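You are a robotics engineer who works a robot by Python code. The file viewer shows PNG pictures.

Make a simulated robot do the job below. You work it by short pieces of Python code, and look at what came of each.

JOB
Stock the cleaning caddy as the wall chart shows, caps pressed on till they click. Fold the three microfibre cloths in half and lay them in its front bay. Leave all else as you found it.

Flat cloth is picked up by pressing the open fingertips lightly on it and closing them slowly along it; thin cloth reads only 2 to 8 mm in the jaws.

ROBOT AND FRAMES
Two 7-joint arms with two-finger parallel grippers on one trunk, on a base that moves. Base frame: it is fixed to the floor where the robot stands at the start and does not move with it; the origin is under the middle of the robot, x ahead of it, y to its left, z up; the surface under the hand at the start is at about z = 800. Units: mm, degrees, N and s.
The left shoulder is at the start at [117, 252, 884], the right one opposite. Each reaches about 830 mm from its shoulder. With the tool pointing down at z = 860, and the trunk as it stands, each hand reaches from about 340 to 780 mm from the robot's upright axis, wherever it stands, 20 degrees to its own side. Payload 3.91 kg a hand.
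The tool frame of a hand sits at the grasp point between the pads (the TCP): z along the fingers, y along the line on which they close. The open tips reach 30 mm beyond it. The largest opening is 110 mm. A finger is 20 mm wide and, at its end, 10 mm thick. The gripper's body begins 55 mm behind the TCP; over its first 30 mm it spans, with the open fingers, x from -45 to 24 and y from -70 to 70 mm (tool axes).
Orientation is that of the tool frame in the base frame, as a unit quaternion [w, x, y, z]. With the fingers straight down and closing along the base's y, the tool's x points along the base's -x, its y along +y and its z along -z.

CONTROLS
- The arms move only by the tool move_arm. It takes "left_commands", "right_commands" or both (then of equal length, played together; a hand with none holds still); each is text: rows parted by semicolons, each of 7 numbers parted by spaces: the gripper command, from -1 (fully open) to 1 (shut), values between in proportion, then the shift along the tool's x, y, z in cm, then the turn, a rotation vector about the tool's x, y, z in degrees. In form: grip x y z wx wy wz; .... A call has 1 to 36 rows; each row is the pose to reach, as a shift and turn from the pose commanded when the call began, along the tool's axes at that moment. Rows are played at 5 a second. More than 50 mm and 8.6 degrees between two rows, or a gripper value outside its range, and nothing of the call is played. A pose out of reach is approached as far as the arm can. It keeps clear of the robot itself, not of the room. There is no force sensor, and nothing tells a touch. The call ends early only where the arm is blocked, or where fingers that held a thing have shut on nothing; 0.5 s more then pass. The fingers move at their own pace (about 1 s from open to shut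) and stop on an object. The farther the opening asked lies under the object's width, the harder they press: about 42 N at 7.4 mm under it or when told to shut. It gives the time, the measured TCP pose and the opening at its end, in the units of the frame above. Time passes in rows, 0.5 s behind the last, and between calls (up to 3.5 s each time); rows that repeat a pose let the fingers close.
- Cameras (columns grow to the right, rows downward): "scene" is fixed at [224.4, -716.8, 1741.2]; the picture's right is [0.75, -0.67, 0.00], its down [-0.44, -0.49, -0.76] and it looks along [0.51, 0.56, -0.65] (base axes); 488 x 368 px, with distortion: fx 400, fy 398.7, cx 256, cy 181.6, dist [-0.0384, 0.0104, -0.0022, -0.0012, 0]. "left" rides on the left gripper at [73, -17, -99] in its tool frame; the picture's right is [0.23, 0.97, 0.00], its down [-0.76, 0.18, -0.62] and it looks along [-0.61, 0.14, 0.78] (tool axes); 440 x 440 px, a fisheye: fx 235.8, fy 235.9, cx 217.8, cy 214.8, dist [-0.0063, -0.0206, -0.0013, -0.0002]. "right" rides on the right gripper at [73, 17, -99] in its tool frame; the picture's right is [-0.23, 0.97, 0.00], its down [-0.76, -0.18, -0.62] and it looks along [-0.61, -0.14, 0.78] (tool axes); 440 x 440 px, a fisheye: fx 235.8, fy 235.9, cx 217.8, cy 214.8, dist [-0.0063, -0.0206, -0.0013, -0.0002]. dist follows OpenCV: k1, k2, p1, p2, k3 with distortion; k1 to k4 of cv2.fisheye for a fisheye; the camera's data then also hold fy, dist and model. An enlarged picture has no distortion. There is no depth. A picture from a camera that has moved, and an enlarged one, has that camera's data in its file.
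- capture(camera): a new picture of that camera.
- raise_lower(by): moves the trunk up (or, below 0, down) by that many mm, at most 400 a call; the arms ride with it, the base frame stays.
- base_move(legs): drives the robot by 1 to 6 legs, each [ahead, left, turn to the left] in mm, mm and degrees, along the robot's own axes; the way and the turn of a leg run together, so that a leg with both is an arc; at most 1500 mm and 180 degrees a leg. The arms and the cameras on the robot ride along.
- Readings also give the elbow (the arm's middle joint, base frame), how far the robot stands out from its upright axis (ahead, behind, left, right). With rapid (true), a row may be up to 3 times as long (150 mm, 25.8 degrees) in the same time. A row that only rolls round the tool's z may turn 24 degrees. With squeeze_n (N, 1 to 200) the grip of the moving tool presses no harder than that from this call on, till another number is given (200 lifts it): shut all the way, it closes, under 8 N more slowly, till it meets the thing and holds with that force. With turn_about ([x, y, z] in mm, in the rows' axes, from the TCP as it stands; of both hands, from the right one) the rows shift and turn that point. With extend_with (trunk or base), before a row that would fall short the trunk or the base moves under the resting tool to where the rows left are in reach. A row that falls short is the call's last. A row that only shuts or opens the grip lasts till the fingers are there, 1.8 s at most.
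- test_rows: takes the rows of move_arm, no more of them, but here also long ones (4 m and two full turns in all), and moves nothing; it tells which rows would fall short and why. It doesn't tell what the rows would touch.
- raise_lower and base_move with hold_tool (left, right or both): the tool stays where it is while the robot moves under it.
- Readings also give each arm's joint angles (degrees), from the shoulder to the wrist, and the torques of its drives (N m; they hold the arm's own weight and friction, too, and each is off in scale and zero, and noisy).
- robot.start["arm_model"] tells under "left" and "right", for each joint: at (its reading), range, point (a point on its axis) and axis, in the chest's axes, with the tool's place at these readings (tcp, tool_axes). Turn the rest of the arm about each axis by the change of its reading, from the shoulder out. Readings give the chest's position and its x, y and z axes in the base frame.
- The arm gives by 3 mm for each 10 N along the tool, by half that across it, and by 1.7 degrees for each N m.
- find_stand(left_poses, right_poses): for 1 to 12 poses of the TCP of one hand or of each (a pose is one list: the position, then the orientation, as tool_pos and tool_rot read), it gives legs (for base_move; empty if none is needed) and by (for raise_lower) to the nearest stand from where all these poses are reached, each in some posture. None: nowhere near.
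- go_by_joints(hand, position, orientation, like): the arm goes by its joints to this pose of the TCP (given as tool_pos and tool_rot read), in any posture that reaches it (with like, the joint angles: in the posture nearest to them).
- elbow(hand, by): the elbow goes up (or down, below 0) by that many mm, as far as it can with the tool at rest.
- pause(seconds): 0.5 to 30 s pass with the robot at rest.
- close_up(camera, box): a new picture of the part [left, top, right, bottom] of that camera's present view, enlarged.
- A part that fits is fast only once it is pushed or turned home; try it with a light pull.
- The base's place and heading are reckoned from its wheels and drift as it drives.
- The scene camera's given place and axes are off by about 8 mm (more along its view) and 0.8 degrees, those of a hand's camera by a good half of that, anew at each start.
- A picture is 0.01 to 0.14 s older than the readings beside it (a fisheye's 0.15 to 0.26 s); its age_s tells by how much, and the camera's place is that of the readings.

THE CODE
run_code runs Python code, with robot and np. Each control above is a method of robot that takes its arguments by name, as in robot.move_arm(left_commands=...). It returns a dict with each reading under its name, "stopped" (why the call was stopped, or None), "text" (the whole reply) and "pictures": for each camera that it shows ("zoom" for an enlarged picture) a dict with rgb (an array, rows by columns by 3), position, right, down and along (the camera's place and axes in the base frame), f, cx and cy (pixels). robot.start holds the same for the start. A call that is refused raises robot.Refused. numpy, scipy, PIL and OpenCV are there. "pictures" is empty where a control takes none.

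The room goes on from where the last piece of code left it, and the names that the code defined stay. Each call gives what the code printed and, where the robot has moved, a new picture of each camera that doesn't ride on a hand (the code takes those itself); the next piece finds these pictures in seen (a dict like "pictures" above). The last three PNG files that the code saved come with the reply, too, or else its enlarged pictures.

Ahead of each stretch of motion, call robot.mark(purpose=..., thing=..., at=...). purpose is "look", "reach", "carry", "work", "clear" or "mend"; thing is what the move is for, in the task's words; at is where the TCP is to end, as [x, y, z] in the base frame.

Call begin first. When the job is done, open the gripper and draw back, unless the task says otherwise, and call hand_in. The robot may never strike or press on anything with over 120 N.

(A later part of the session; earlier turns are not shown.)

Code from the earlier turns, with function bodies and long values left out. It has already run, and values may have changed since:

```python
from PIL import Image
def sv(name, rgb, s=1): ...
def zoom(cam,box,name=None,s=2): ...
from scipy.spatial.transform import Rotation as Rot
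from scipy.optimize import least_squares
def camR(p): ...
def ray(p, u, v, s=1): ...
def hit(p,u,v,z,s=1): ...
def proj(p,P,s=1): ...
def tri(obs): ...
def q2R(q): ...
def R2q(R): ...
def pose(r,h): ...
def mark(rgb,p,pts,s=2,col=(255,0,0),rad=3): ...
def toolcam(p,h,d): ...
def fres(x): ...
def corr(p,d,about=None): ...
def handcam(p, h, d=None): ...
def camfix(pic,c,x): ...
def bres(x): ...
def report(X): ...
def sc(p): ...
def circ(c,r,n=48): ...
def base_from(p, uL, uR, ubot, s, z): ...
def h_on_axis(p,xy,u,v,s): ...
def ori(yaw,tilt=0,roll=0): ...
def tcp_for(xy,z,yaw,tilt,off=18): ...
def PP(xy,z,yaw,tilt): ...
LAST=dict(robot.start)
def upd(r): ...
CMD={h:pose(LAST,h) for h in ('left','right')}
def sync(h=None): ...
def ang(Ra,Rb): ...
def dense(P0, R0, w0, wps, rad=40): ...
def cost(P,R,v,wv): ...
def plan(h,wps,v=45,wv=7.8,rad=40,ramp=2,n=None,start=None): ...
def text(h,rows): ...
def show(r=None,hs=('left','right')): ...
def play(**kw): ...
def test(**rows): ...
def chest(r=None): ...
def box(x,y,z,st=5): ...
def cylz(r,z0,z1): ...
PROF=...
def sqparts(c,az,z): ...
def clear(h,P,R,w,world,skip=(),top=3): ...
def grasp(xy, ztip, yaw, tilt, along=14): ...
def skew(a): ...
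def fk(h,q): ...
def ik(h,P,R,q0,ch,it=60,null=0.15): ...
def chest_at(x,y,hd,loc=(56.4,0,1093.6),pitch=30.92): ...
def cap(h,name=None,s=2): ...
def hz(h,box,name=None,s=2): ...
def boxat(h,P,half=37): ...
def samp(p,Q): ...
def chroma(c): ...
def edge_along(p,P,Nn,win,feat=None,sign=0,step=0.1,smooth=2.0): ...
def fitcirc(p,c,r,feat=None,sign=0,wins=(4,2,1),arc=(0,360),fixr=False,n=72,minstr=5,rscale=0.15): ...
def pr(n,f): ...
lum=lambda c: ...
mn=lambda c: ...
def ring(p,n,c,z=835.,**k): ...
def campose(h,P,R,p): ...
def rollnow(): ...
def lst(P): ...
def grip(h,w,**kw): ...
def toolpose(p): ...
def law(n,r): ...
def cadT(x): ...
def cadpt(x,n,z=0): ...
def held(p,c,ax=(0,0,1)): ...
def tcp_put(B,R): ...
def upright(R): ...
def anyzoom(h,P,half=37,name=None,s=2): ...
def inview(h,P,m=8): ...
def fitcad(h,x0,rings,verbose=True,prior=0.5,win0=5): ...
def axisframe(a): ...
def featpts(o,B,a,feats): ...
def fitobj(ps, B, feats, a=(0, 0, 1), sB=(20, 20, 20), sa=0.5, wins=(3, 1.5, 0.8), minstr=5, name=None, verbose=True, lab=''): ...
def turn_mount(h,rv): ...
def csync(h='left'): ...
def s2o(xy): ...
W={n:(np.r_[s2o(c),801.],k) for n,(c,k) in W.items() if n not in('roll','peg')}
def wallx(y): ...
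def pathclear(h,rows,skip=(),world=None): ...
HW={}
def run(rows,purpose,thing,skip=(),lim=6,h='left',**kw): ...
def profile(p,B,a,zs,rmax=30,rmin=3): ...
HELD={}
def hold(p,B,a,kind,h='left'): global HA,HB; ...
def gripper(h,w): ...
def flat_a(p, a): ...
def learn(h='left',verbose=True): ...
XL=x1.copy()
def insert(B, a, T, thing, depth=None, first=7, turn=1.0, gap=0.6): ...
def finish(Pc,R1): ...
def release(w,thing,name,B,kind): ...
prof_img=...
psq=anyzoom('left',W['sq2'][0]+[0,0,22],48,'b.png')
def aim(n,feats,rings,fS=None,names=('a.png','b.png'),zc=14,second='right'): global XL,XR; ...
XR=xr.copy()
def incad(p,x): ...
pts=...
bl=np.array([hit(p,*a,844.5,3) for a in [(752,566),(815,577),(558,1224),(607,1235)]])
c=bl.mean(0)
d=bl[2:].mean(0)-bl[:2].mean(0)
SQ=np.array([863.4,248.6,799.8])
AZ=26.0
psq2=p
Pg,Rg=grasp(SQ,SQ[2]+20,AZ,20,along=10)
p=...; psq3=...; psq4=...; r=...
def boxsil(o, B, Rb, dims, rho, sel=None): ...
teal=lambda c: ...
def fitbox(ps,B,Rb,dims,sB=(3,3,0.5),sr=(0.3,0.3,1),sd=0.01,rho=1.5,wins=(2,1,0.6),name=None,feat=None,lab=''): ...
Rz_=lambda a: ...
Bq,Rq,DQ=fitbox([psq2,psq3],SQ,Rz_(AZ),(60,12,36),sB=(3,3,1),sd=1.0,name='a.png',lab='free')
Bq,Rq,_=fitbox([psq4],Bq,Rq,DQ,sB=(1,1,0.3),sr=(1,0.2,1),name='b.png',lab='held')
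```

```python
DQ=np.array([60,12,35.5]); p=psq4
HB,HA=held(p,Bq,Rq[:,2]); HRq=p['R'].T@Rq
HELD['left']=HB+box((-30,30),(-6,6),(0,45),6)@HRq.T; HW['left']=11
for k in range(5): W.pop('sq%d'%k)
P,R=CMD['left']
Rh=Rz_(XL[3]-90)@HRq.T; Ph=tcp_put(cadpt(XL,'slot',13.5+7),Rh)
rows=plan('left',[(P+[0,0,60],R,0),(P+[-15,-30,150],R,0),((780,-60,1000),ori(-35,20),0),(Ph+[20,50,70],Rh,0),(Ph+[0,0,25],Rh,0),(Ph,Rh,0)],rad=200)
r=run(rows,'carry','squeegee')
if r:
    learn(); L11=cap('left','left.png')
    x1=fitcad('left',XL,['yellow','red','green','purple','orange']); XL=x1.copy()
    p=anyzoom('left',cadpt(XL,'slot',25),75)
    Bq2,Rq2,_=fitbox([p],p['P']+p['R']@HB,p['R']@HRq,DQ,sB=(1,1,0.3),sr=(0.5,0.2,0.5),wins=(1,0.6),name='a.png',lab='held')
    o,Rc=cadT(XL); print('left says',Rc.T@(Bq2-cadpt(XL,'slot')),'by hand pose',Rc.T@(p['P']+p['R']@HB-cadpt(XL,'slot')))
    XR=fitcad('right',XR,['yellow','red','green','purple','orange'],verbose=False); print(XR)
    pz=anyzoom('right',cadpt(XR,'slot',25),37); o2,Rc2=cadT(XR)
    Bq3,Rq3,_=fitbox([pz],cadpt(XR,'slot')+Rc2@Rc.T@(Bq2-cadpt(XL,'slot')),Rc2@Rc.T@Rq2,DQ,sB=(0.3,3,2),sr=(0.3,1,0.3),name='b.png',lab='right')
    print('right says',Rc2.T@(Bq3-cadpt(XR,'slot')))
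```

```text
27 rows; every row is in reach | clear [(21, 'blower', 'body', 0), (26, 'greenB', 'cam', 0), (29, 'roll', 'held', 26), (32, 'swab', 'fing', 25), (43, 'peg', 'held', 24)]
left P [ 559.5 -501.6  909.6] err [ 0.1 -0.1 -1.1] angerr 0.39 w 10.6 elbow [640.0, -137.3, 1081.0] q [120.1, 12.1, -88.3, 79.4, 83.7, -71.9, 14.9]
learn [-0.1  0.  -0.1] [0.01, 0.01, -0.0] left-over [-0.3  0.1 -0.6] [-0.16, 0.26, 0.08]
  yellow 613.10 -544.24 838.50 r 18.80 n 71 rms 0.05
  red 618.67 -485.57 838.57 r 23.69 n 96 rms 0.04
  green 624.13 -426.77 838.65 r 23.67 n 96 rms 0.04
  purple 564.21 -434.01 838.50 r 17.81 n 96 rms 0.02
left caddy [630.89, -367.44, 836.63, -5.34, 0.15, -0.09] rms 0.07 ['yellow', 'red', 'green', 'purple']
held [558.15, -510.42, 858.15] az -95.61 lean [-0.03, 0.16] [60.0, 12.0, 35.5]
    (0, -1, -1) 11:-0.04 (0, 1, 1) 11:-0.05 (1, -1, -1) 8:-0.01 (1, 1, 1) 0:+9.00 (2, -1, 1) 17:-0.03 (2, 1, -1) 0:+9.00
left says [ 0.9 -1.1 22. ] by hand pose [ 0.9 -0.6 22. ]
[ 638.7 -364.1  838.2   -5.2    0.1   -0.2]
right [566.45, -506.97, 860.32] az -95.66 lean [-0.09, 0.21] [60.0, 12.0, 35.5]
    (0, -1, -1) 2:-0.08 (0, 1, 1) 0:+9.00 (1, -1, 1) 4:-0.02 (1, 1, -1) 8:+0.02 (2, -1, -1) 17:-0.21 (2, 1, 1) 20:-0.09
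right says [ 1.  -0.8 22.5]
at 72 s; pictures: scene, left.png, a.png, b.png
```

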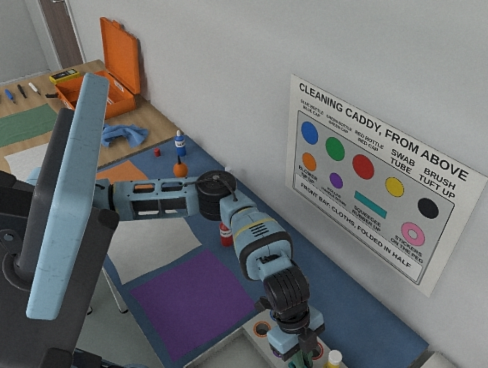

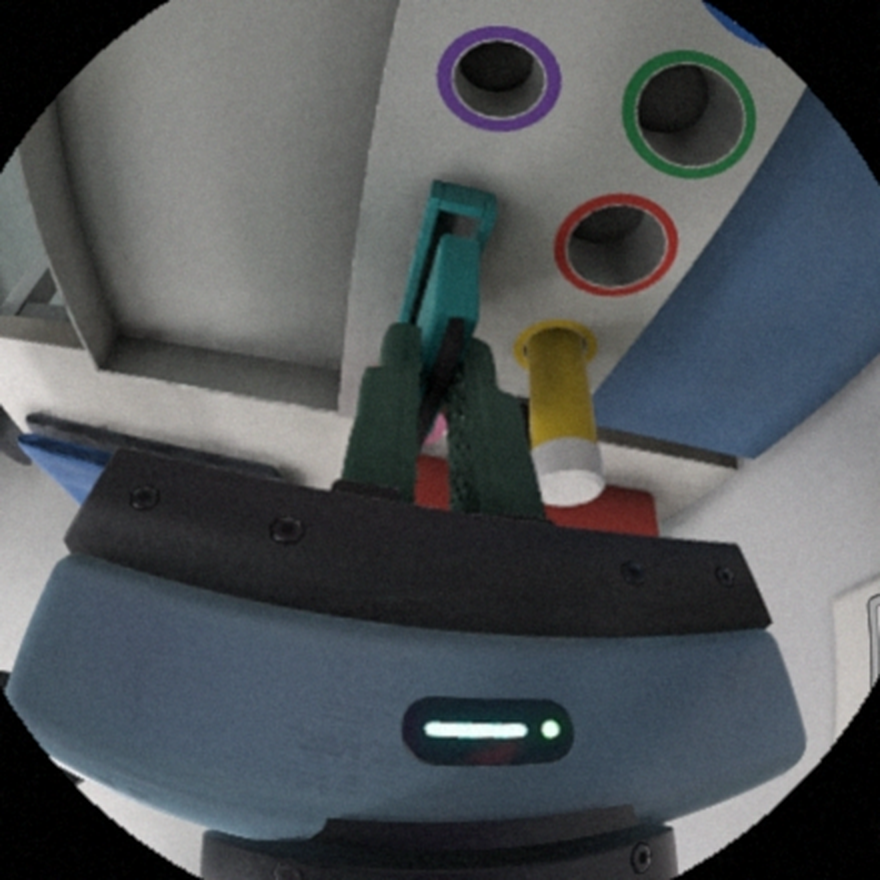

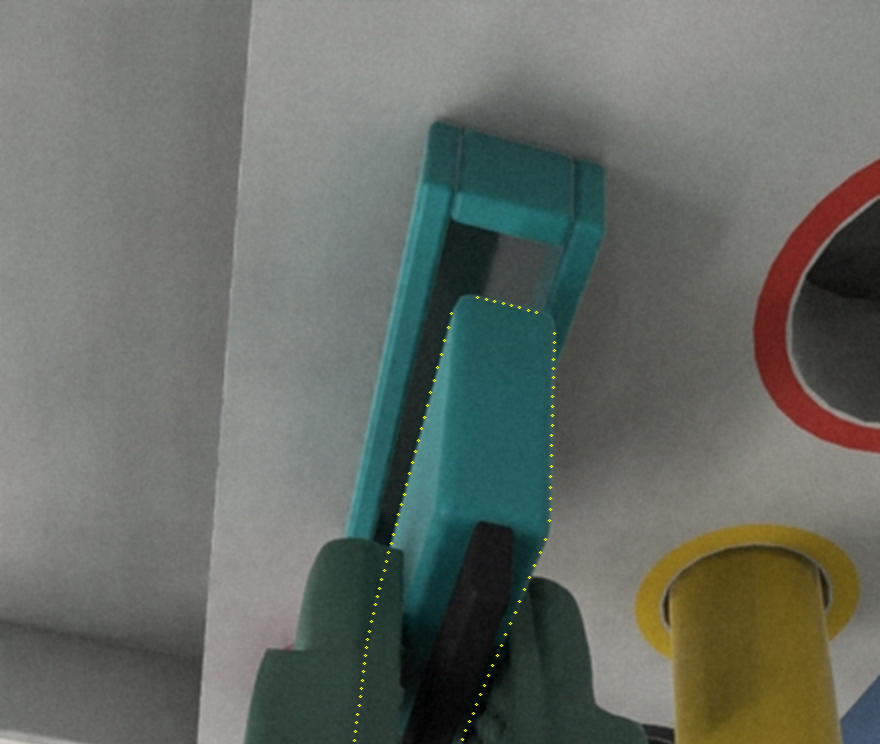

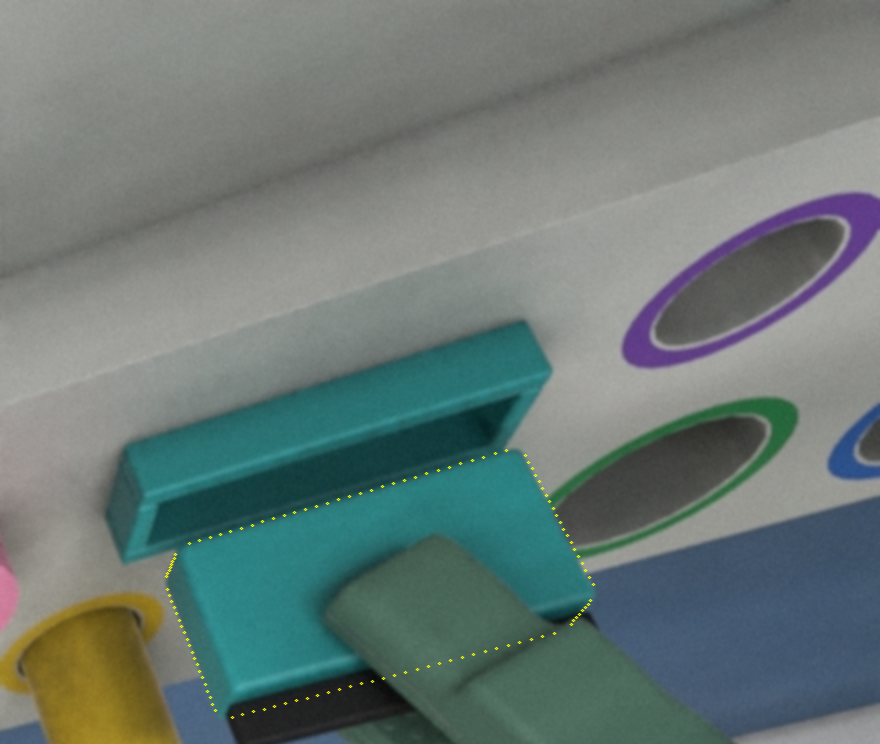

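```python
T=cadpt(XL,'slot',13.5); Bs=cadpt(XL,'slot')+Rc@np.array([0.9,-0.85,22.1])
Pc,R1,e,t=insert(Bs,Rq2[:,2],T,'squeegee',depth=13.5,first=6,turn=0.0,gap=0.7)
p=anyzoom('left',cadpt(XL,'slot',20),75)
Bq4,Rq4,_=fitbox([p],p['P']+p['R']@HB,p['R']@HRq,DQ,sB=(1,1,1),sr=(0.5,2,0.5),wins=(1,0.6),name='a.png',lab='held')
if e[2]<1.5 and t<1.2:
    finish(Pc,R1); anyzoom('right',cadpt(XR,'slot',20),37,'b.png')
```

```text
left P [ 559.  -500.7  894.7] err [ 0.5 -0.2 -1.3] angerr 0.29 w 10.6 elbow [640.0, -136.2, 1073.0] q [118.7, 12.2, -88.9, 79.7, 82.5, -70.9, 15.2]
entry err [-0.   0.2 -1.2] 0.33 [22.24, 0.13, 10.04, 0.65, -0.13, 0.5, 0.03]
held [557.56, -508.98, 843.04] az -95.28 lean [0.27, -0.19] [60.0, 12.0, 35.5]
    (0, -1, -1) 0:+9.00 (0, 1, 1) 15:+0.00 (1, -1, -1) 0:+9.00 (1, 1, 1) 0:+9.00 (2, -1, 1) 8:-0.02 (2, 1, -1) 0:+9.00
left P [ 558.7 -500.7  888.8] err [ 0.2 -0.2 -0.4] angerr 0.29 w 10.6 elbow [639.9, -136.1, 1069.1] q [118.2, 12.2, -89.1, 79.7, 82.0, -70.4, 15.2]
[22.9, -0.36, 9.85, 0.59, -0.03, 0.39, 0.01]
at 74 s; pictures: scene, a.png, b.png
```

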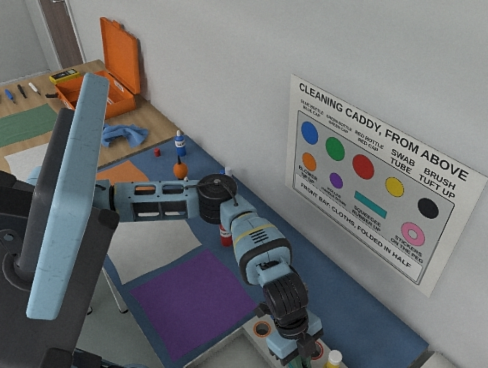

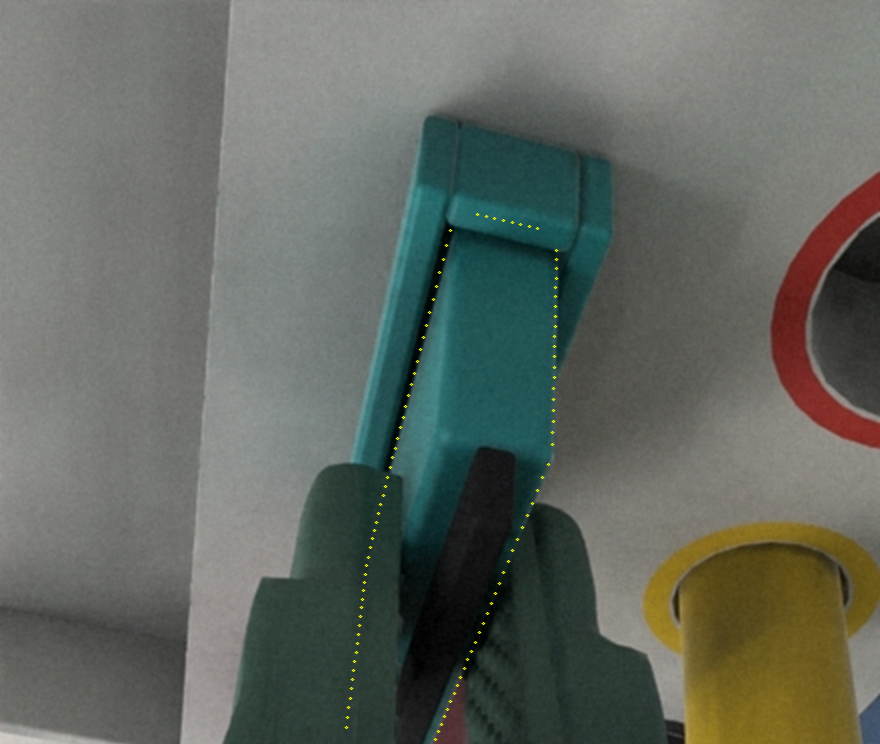

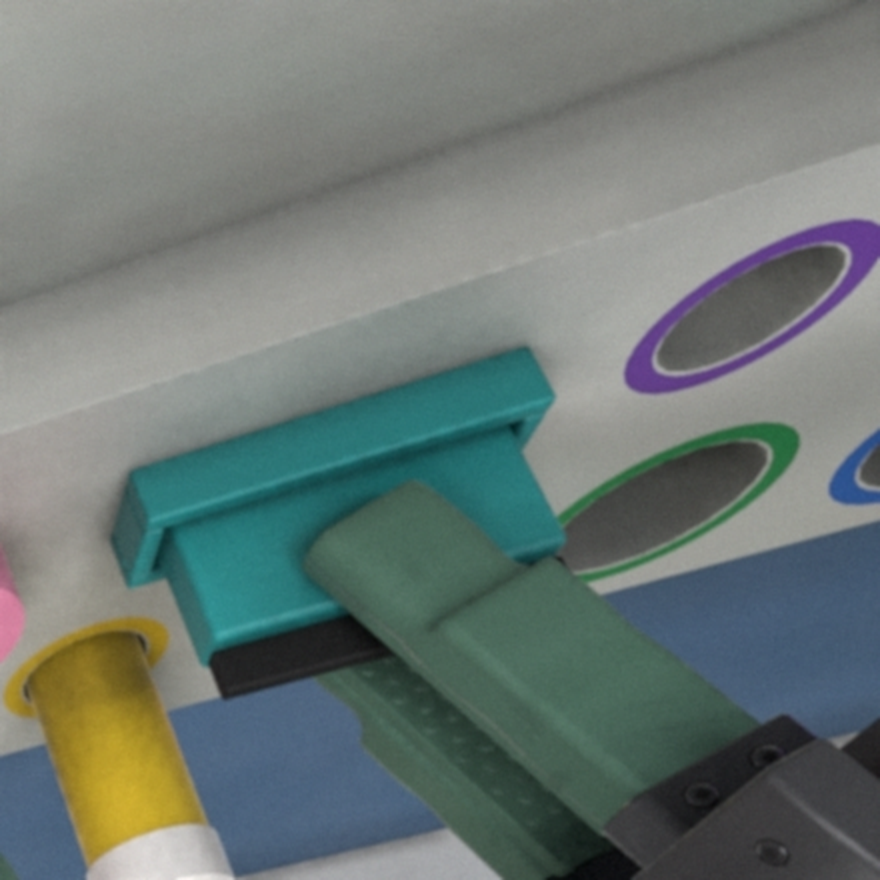

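```python
P,R=release(26,'squeegee',None,None,None); W.update(sqparts(cadpt(XL,'slot')[:2],XL[3]-90,837.))
w=dict(W); w['roller']=(cadpt(XL,'purple',-30),'roller')
for y,tl in ((-5,30),(10,30),(15,35),(20,35)):
    P_,R_=grasp(W['roller'][0],839,y,tl); print(y,tl,clear('left',P_,R_,42,W,['roller']),clear('left',P_-70*R_[:,2],R_,42,W,['roller']),ik('left',P_,R_,[124,109,-101,98,70,-72,61],chest())[0])
for y in (-50,-65):
    P_,R_=grasp(w['roller'][0],w['roller'][0][2]+39,y,33); print(y,clear('left',P_,R_,38,w,['roller']))
```

```text
left P [ 558.7 -500.7  888.9] err [ 0.2 -0.2 -0.3] angerr 0.29 w 25.6 elbow [640.1, -136.0, 1069.8] q [118.2, 12.2, -89.1, 79.6, 82.0, -70.4, 15.2]
-5 30 [(25, 'cam', 'greenB'), (32, 'fing', 'bluecap'), (35, 'body', 'roller')] [(64, 'cam', 'greenB'), (71, 'fing', 'wall'), (74, 'body', 'greenB')] [ 98.2 103.3 -80.7 111.6  64.7 -57.   56.3]
10 30 [(29, 'fing', 'wall'), (33, 'fing', 'bluecap'), (35, 'body', 'roller')] [(63, 'fing', 'wall'), (68, 'body', 'greenB'), (76, 'fing', 'greenB')] [ 97.8  99.8 -79.1 112.   59.6 -66.9  74.2]
15 35 [(26, 'fing', 'wall'), (34, 'fing', 'bluecap'), (36, 'body', 'roller')] [(55, 'body', 'greenB'), (64, 'fing', 'wall'), (67, 'fing', 'greenB')] [ 97.   99.1 -79.8 114.8  51.7 -69.4  84.6]
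20 35 [(24, 'fing', 'wall'), (35, 'fing', 'bluecap'), (36, 'body', 'roller')] [(57, 'body', 'greenB'), (61, 'fing', 'wall'), (69, 'fing', 'greenB')] [ 97.1  97.4 -79.3 114.2  51.3 -73.5  89.2]
-50 [(15, 'fing', 'sq0'), (26, 'fing', 'sq1'), (35, 'body', 'roller')]
-65 [(22, 'fing', 'sq0'), (33, 'fing', 'sq1'), (35, 'body', 'roller')]
at 74 s; pictures: scene
```

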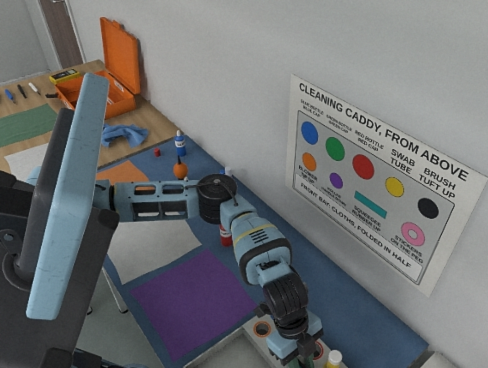

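```python
Pg,Rg=grasp(W['roller'][0],839,5,33); Ppre=Pg-72*Rg[:,2]
rows=plan('left',[(P-50*R[:,2]+[0,0,10],R,26),(P-60*R[:,2]+[15,45,60],R,32),((765,-110,985),ori(-30,28),44),(Ppre+[-12,-25,35],ori(0,33),44),(Ppre,Rg,44)],rad=200)
r=run(rows,'reach','roller',skip=['sq'])
if r:
    learn(); L12=cap('left','left.png')
    p=anyzoom('left',W['roller'][0]+[0,0,45],62)
    FRO=[('c',12,1.5,-50,50),('s',12,6,48)]
    B,a,inl=fitobj(p,W['roller'][0],FRO,sB=(9,9,1.),sa=0.5,wins=(6,3,1),name='a.png',lab='roller'); print(W['roller'][0]); prof_img(p,B,a,'c.png')
```

```text
22 rows; every row is in reach | clear [(28, 'roller', 'fing', 21), (29, 'swab', 'fing', 0), (56, 'roll', 'fing', 0), (64, 'greenB', 'body', 21), (66, 'sq0', 'body', 0)]
left P [824.4 103.3 929.6] err [-0.6 -0.1 -0.4] angerr 0.12 w 43.6 elbow [539.1, 343.0, 1080.0] q [122.1, 106.7, -89.3, 123.8, 60.5, -77.8, 67.3]
learn [-0.   0.  -0.1] [-0.0, -0.0, 0.0] left-over [-0.2 -0.  -0.3] [0.01, -0.06, 0.02]
roller B 870.96 108.02 799.90 tilt -0.06 0.25 | 18/20:+0.00 70/70:+0.02
[872.7 107.6 799.5]
at 79 s; pictures: scene, left.png, a.png, c.png
```

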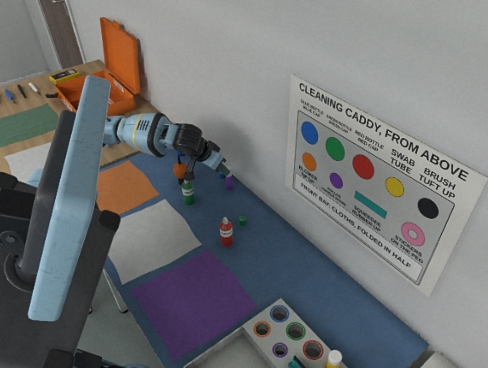

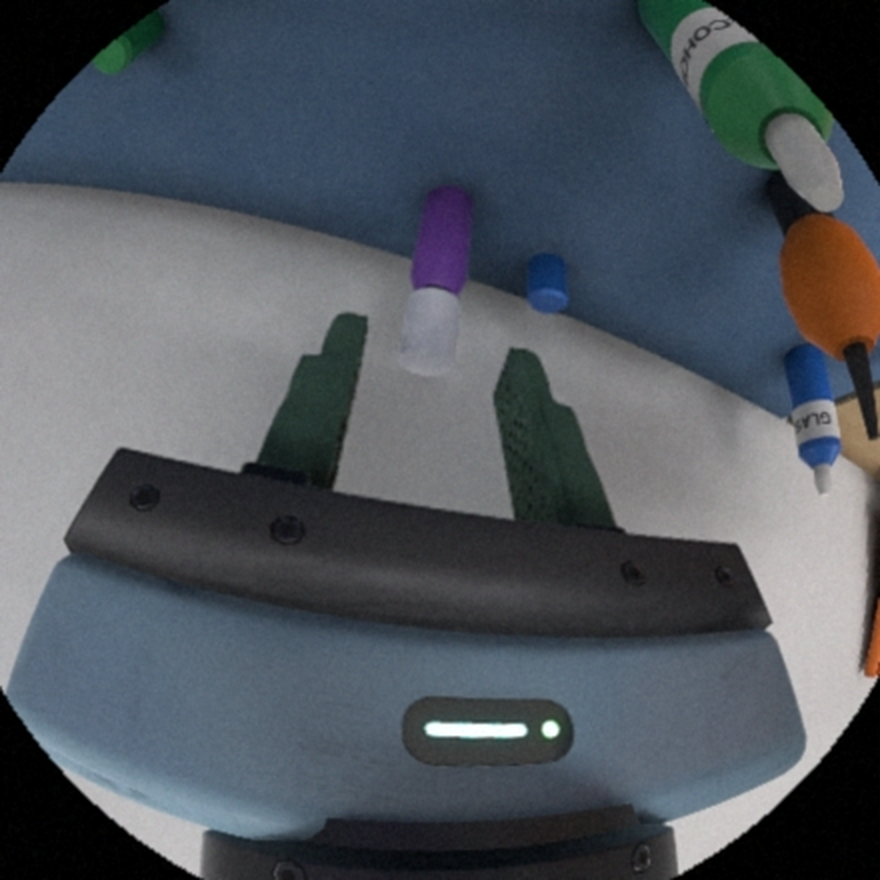

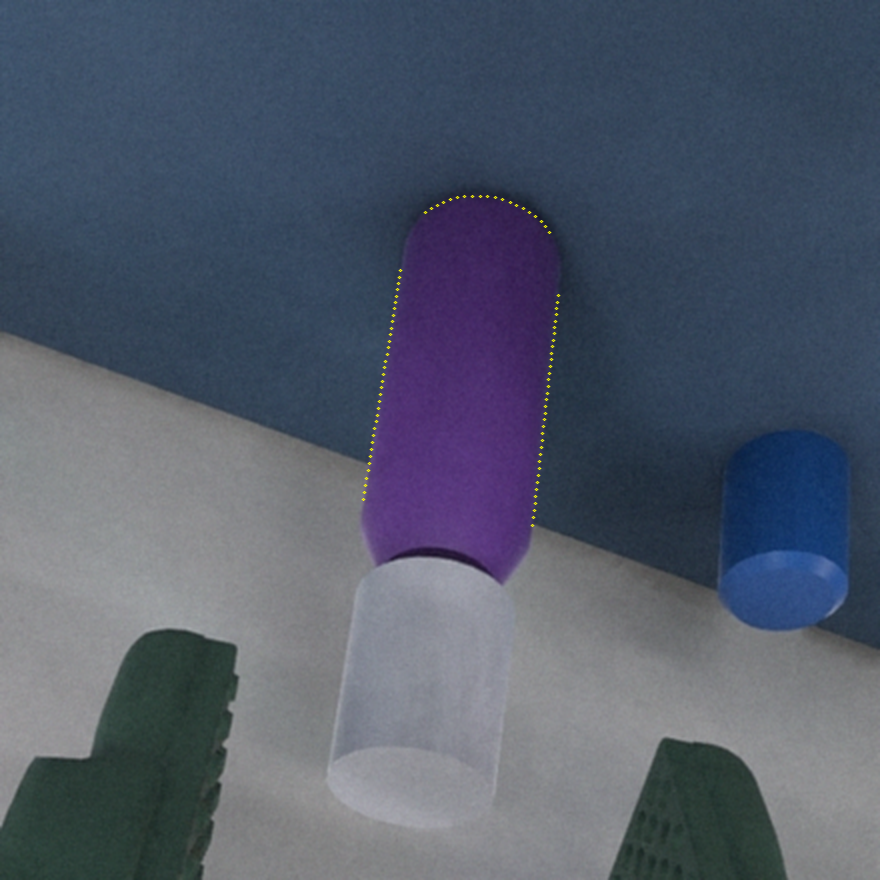

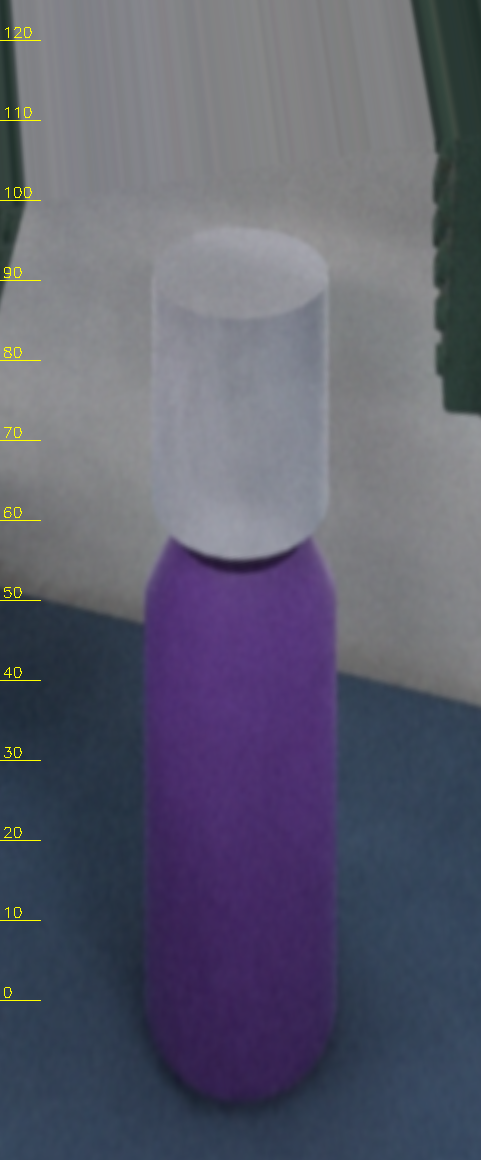

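```python
def take(n,B,Pg,Rg,w,feats,thing,zc=40,half=75,v=25,zchk=55):
    W[n]=(np.array(B),W[n][1])
    r=run(plan('left',[(Pg,Rg,w)],v=v),'reach',thing,skip=[n])
    if not r: return None
    p=anyzoom('left',B+[0,0,zc],half)
    B1,a1,inl=fitobj(p,B,feats,sB=(9,9,1.),sa=0.5,wins=(4,2,1),lab=n,name='c.png')
    d=p['R'].T@(B1+[0,0,zchk]-p['P']); print('in tool',d,inl)
    if inl<0.55 or abs(d[1])>3 or np.linalg.norm((B1-B)[:2])>4: print('NOT SHUT'); return None
    r=grip('left',0); learn()
    p=anyzoom('left',B+[0,0,zc],half)
    B2,a2,inl=fitobj(p,np.r_[B1[:2],B[2]+0.3],feats,sB=(9,9,0.7),sa=0.5,wins=(2,1),name='c.png',lab=n)
    hold(p,B2,flat_a(p,a2),W[n][1]); HW['left']=LAST['left_grip_width']; W.pop(n); print(HB,np.round(HA,4).tolist())
    return B2
FRO=[('c',12,1.5,-50,50),('s',12,6,31)]
Pg,Rg=grasp(B,B[2]+37,5,33)
B2=take('roller',B,Pg,Rg,40,FRO,'roller')
if B2 is not None:
    P,R=CMD['left']
    Rh=upright(ori(-62,33)); Ph=tcp_put(cadpt(XL,'purple',7),Rh)
    rows=plan('left',[(P+[-3,0,55],R,0),(P+[-25,-45,130],R,0),((765,-130,1012),ori(-35,33),0),(Ph+[15,35,60],Rh,0),(Ph+[0,0,25],Rh,0),(Ph,Rh,0)],rad=200)
    r=run(rows,'carry','roller')
    if r: Bs,as_,T=aim('purple',FRO,['purple','orange','blue','green','red'],[('s',12,6,28),('c',12,1.5,-50,50)])
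```

```text
6 rows; every row is in reach | clear [(33, 'bluecap', 'fing', 4), (33, 'wall', 'fing', 4), (34, 'roller', 'body', 5), (41, 'greenB', 'cam', 4)]
left P [862.1 107.4 867.1] err [-0.2  0.1 -0.4] angerr 0.14 w 40.8 elbow [561.0, 328.9, 1081.0] q [116.5, 102.1, -96.0, 114.6, 55.2, -65.7, 69.5]
roller B 871.46 107.04 799.81 tilt -0.04 0.15 | 20/20:-0.00 37/40:-0.00
in tool [-0.6 -1.4 15.3] 0.95
left P [862.1 107.4 867.2] err [-0.2  0.1 -0.3] angerr 0.14 w 22.0 elbow [561.0, 328.9, 1081.0] q [116.5, 102.1, -96.0, 114.6, 55.2, -65.7, 69.5]
learn [ 0.  0. -0.] [-0.0, -0.01, 0.0] left-over [ 0.2  0.3 -0.1] [-0.03, -0.11, 0.03]
roller B 871.43 108.00 800.57 tilt -0.10 0.28 | 20/20:-0.00 39/40:+0.04
[29.  -0.4 60.8] [-0.5464, 0.0044, -0.8375]
21 rows; every row is in reach | clear [(23, 'sq0', 'fing', 20), (34, 'sq1', 'fing', 20), (35, 'wall', 'fing', 0), (46, 'bluecap', 'fing', 0), (46, 'greenB', 'cam', 0)]
left P [ 560.2 -426.8  909.7] err [-0.  -0.2 -0.4] angerr 0.23 w 22.0 elbow [675.0, -75.0, 1081.1] q [120.5, 24.4, -92.2, 109.9, 57.6, -75.5, 70.3]
learn [-0. -0. -0.] [-0.01, -0.02, 0.0] left-over [-0.2 -0.3 -0. ] [-0.1, -0.18, 0.01]
  purple 566.33 -436.55 836.35 r 18.31 n 71 rms 0.03
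  orange 572.65 -369.06 836.52 r 21.34 n 96 rms 0.03
  blue 633.41 -368.64 836.63 r 24.29 n 96 rms 0.04
  green 627.80 -429.01 836.47 r 24.28 n 96 rms 0.04
  red 622.35 -489.50 836.32 r 24.31 n 29 rms 0.05
left caddy [631.97, -368.27, 837.86, -5.36, 0.11, 0.03] rms 0.06 ['purple', 'orange', 'blue', 'green', 'red']
by hand pose [ 564.4 -435.   843.3] [-0.2  0.1]
held B 564.50 -435.26 843.08 tilt -0.09 0.16 | 20/20:+0.01 39/40:-0.06
left says [-0.9  0.1  5.3]
[ 638.8 -364.2  837.4   -5.1   -0.    -0.1]
held 2 B 571.22 -431.48 842.64 tilt -0.03 0.01 | 22/36:-0.09 17/20:+0.05
right says [-1.3  0.1  5.2] across its view [-0.55, 0.84] 0.82 left 0.58
at 85 s; pictures: scene, c.png, a.png, b.png
```

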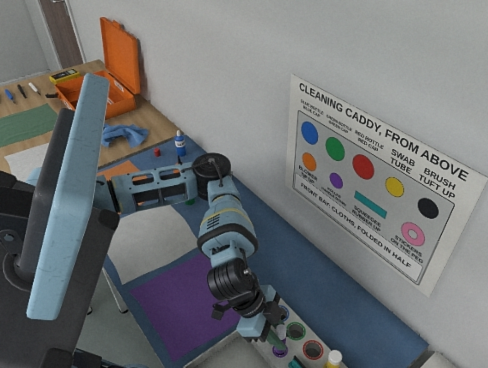

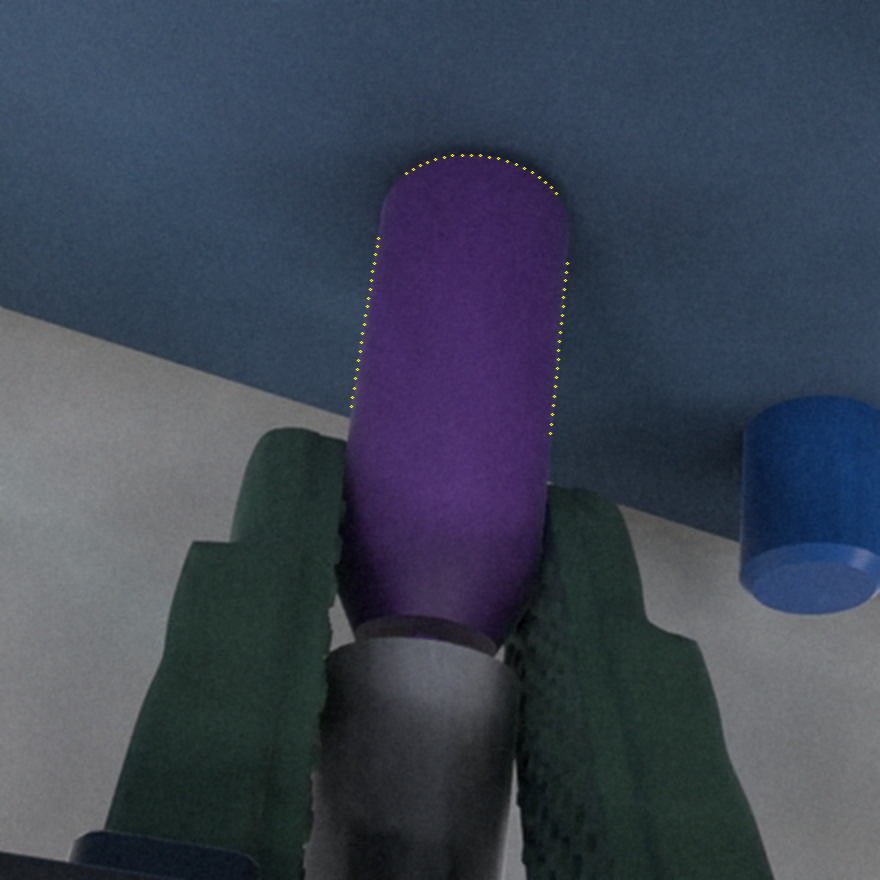

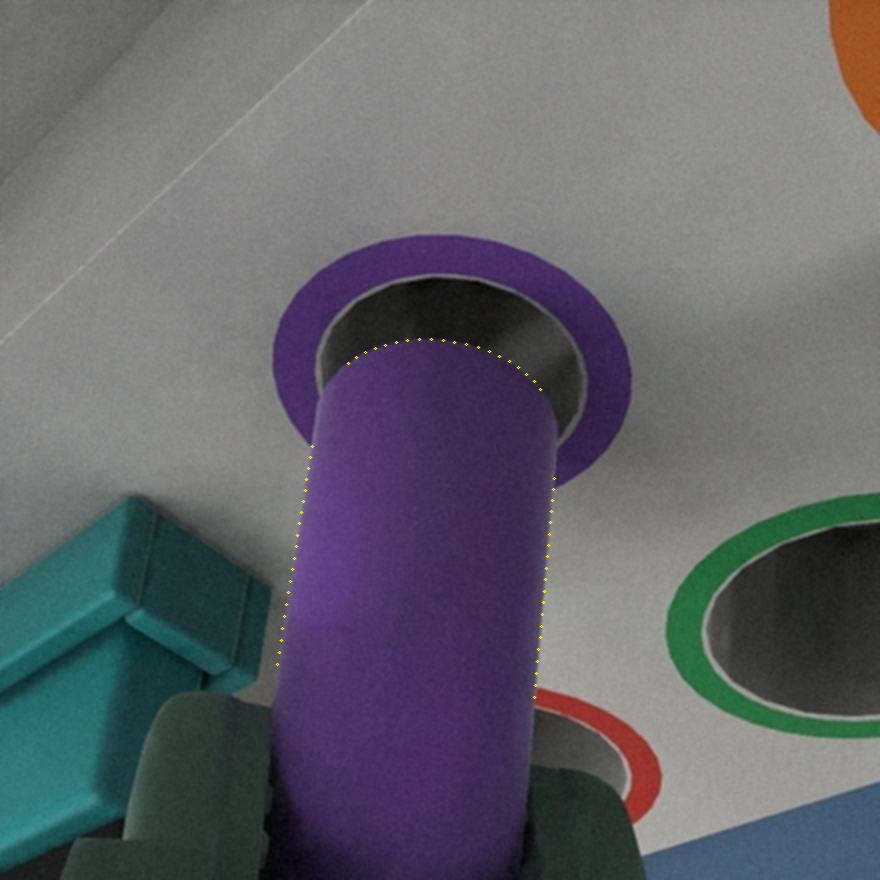

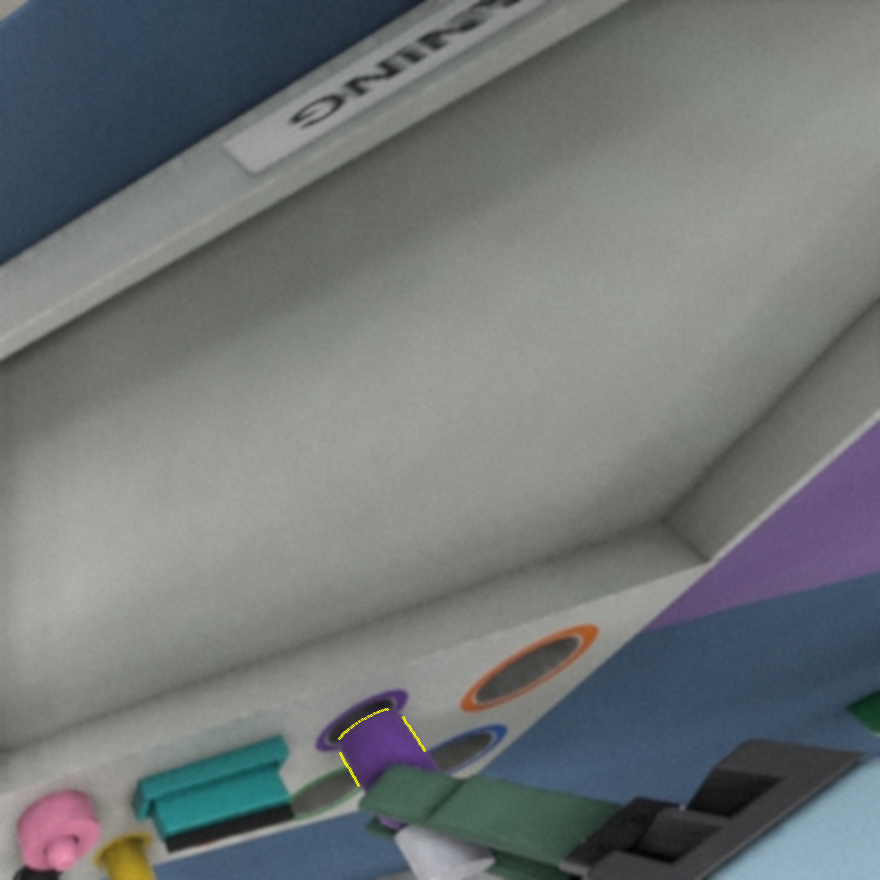

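```python
Pc,R1,e,t=insert(Bs+[-0.1,0.1,0],as_,T,'roller',turn=0.5,gap=1.0)
if e[2]<1.5 and t<1.2:
    finish(Pc,R1); p=anyzoom('left',cadpt(XL,'purple',14),60,'b.png')
    e=p['P']-Pc
    if e[2]<1.5:
        P,R=release(38,'roller','roller',cadpt(XL,'purple',-30),'roller')
        Pg,Rg=grasp(W['redcap'][0],804,25,0,along=12); Ppre=Pg+[0,0,50]
        print(clear('left',Pg,Rg,42,W,['redcap']))
        rows=plan('left',[(P-45*R[:,2]+[0,0,12],R,38),(P-60*R[:,2]+[20,45,70],R,40),((750,0,1000),ori(-15,12),42),(Ppre+[-12,-50,105],ori(22,0),42),(Ppre,Rg,42)],rad=200)
        r=run(rows,'reach','red cap',skip=['roller'])
        if r:
            learn(); L13=cap('left','left.png')
            p=anyzoom('left',W['redcap'][0]+[0,0,12],37,'c.png')
            FCAP=[('c',10.5,0,-60,60),('s',10.5,2,22)]
            B,a,inl=fitobj(p,W['redcap'][0],FCAP,sB=(9,9,1.),sa=0.3,wins=(5,2,1),name='a.png',lab='redcap'); print(W['redcap'][0])
```

```text
left P [ 561.4 -427.2  897.4] err [ 0.1 -0.2 -0.4] angerr 0.27 w 22.0 elbow [675.0, -75.0, 1072.9] q [119.2, 24.4, -92.9, 109.6, 56.0, -74.8, 70.5]
entry err [-0.3 -0.4 -0.2] 0.30 [18.86, 0.26, 10.28, 0.22, -0.66, 0.32, 0.02]
left P [ 560.9 -426.8  875.5] err [-0.4  0.2 -0.3] angerr 0.27 w 22.0 elbow [674.0, -75.0, 1060.2] q [116.9, 24.3, -94.0, 109.2, 53.2, -73.6, 71.2]
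[19.12, 0.04, 10.1, 0.51, -0.55, 0.3, -0.05]
left P [ 561.  -426.9  875.6] err [-0.3  0.1 -0.2] angerr 0.14 w 38.0 elbow [674.0, -75.0, 1060.2] q [116.9, 24.2, -93.9, 109.0, 53.6, -73.6, 70.9]
[(14, 'body', 'blueB'), (34, 'fing', 'blueB'), (62, 'body', 'redcap')]
27 rows; every row is in reach | clear [(25, 'sq0', 'fing', 0), (29, 'redcap', 'fing', 26), (33, 'blueB', 'fing', 24), (35, 'sq1', 'fing', 0), (36, 'blower', 'fing', 19)]
left P [799.2 447.2 884.7] err [0.  0.2 0.7] angerr 0.24 w 41.0 elbow [504.0, 361.1, 1094.0] q [114.8, 113.5, -90.6, 60.8, 95.1, -85.9, 14.6]
learn [-0.   0.   0.1] [0.01, 0.01, 0.0] left-over [0.1 0.2 0.4] [0.01, 0.09, 0.21]
redcap B 794.63 447.79 799.87 tilt -0.08 0.06 | 22/24:-0.02 18/32:+0.08
[799.2 447.  799.5]
at 95 s; pictures: scene, left.png, c.png, a.png
```

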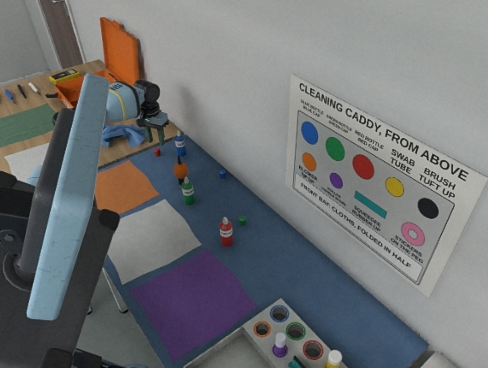

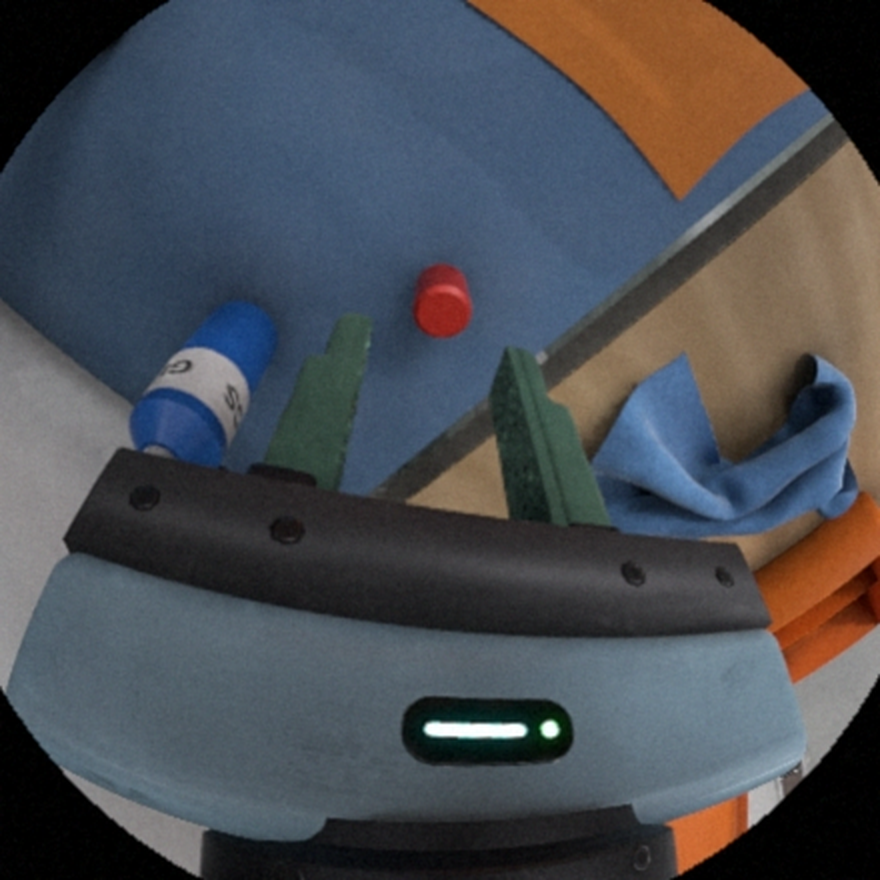

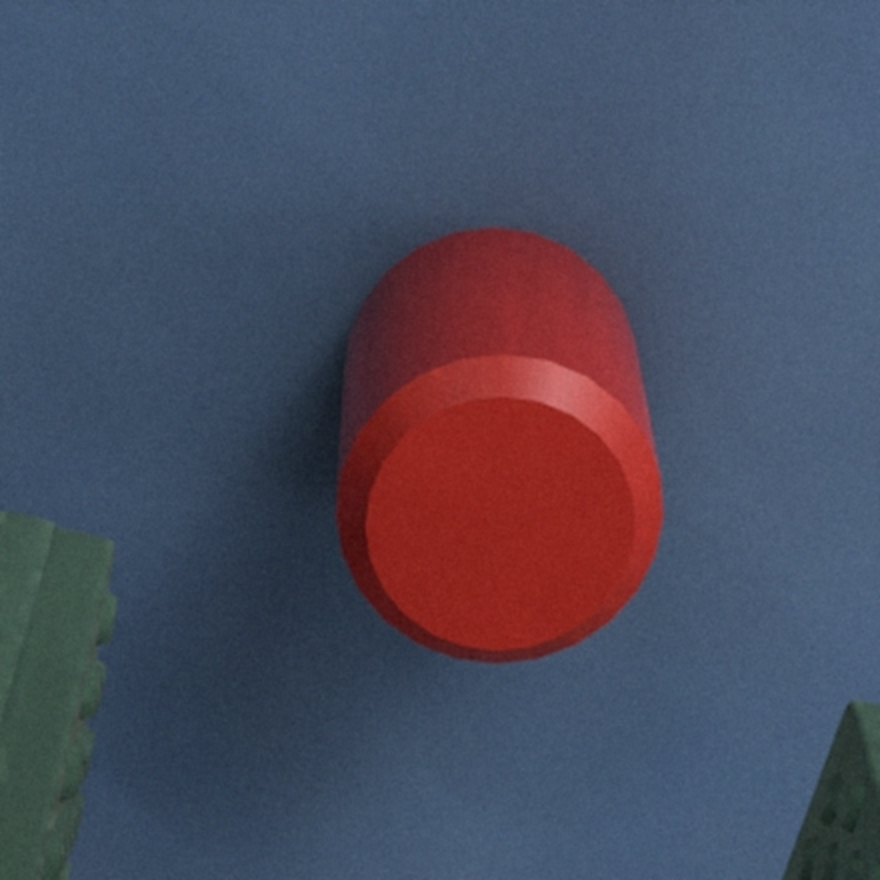

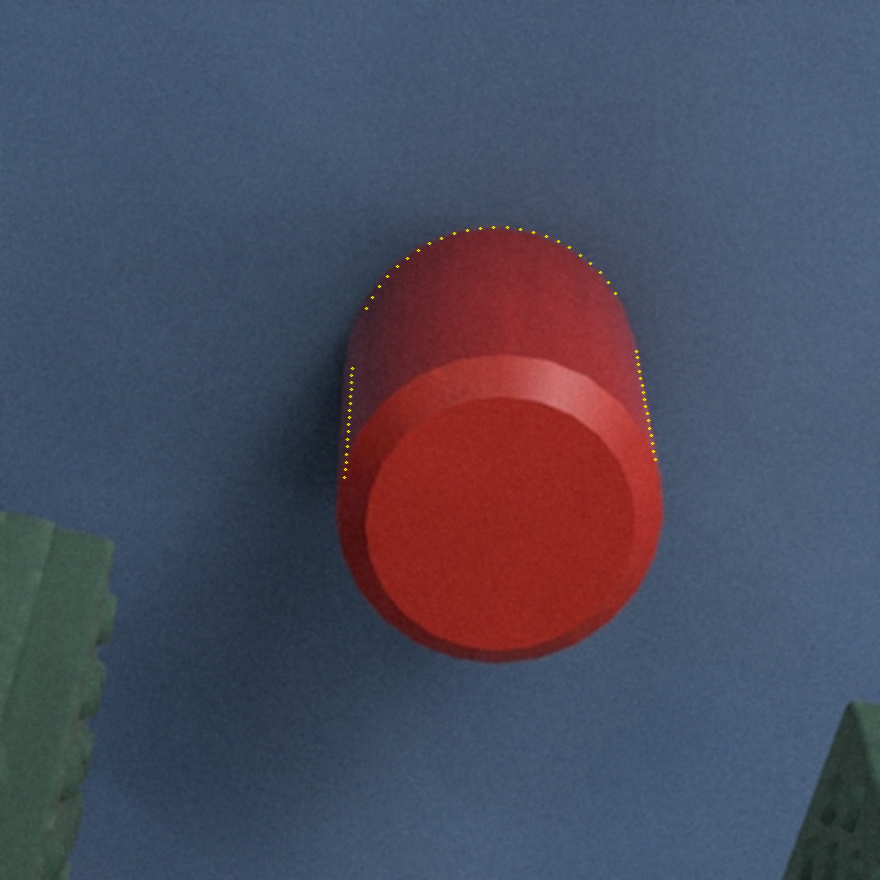

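```python
f0=fitcirc(p,B,10.8,wins=(1,0.6),arc=(130,280)); pr('foot',f0)
for zz in (24,25,26): pr('rim',fitcirc(p,B+[0,0,zz],10.8,wins=(1,0.6)))
for zz in (26,27,28): pr('top',fitcirc(p,B+[0,0,zz],8.8,wins=(0.9,0.5),minstr=3))
```

```text
foot 795.11 447.85 799.87 r 10.87 n 72 rms 0.04
rim 795.31 448.22 823.87 r 10.85 n 71 rms 0.06
rim 794.98 447.93 824.87 r 10.78 n 71 rms 0.06
rim 794.66 447.64 825.87 r 10.71 n 71 rms 0.06
top 795.34 448.25 825.87 r 8.87 n 72 rms 0.05
top 795.01 447.96 826.87 r 8.81 n 72 rms 0.05
top 794.68 447.67 827.87 r 8.76 n 72 rms 0.05
at 95 s; pictures: none, as the robot has not moved
```

```python
FCAP=[('c',10.8,0,-55,55),('c',10.8,24.8,-55,55),('c',8.8,26.8,0,360)]; PROF['cap']=[(10.8,0,27)]
B=np.array([795.0,447.9,799.9]); Pg,Rg=grasp(B,B[2]+4.5,25,0,along=12)
B2=take('redcap',B,Pg,Rg,38,FCAP,'red cap',zc=13,half=42,v=20,zchk=15)
if B2 is not None:
    P,R=CMD['left']; Bt=W['redB'][0]+[-1,-0.5,0]; Bt[2]=800.5
    Rh=upright(ori(-22,0)); Ph=tcp_put(Bt+[0,0,107+9],Rh)
    rows=plan('left',[(P+[0,0,85],R,0),(P+[-25,-50,165],R,0),(Ph+[12,60,45],Rh,0),(Ph+[0,0,18],Rh,0),(Ph,Rh,0)],rad=200)
    r=run(rows,'carry','red cap',lim=5)
    if r:
        learn(); L14=cap('left','left.png')
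        p=anyzoom('left',Bt+[0,0,70],62,'a.png')
```

```text
5 rows; every row is in reach | clear [(18, 'blueB', 'body', 3), (62, 'redcap', 'body', 4), (95, 'wall', 'body', 0)]
left P [794.8 448.6 834.6] err [-0.2  0.7  0.2] angerr 0.24 w 38.0 elbow [503.9, 360.8, 1081.1] q [119.7, 113.2, -102.1, 60.5, 96.8, -78.9, 14.1]
redcap B 794.75 448.11 799.48 tilt -0.26 0.07 | 22/22:-0.01 21/22:-0.01 55/72:+0.02
in tool [ 0.4 -0.4 19.9] 0.8448275862068966
left P [794.9 448.6 834.7] err [-0.1  0.7  0.3] angerr 0.24 w 20.8 elbow [503.9, 360.8, 1081.1] q [119.7, 113.2, -102.1, 60.5, 96.8, -78.9, 14.1]
learn [-0.   0.1  0. ] [0.0, 0.01, 0.0] left-over [0.1 0.7 0.1] [0.01, 0.06, 0.19]
redcap B 795.03 448.29 800.72 tilt -0.01 0.19 | 20/22:+0.02 20/22:+0.00 49/72:+0.03
[ 0.2 -0.3 33.8] [0.0009, 0.0037, -1.0]
19 rows; every row is in reach | clear [(9, 'redB', 'held', 18), (22, 'blueB', 'body', 0), (41, 'blower', 'held', 7), (56, 'greenB', 'held', 10), (99, 'wall', 'body', 0)]
left P [707. -77. 950.] err [ 0.4 -0.8 -0.3] angerr 0.19 w 20.8 elbow [659.0, 218.9, 1070.9] q [107.0, 76.1, -63.9, 120.7, 93.7, -102.9, 64.7]
learn [-0.  -0.1 -0. ] [0.0, 0.0, 0.0] left-over [-0.1 -0.6 -0.5] [0.11, 0.05, 0.13]
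at 101 s; pictures: scene, c.png, left.png, a.png
```

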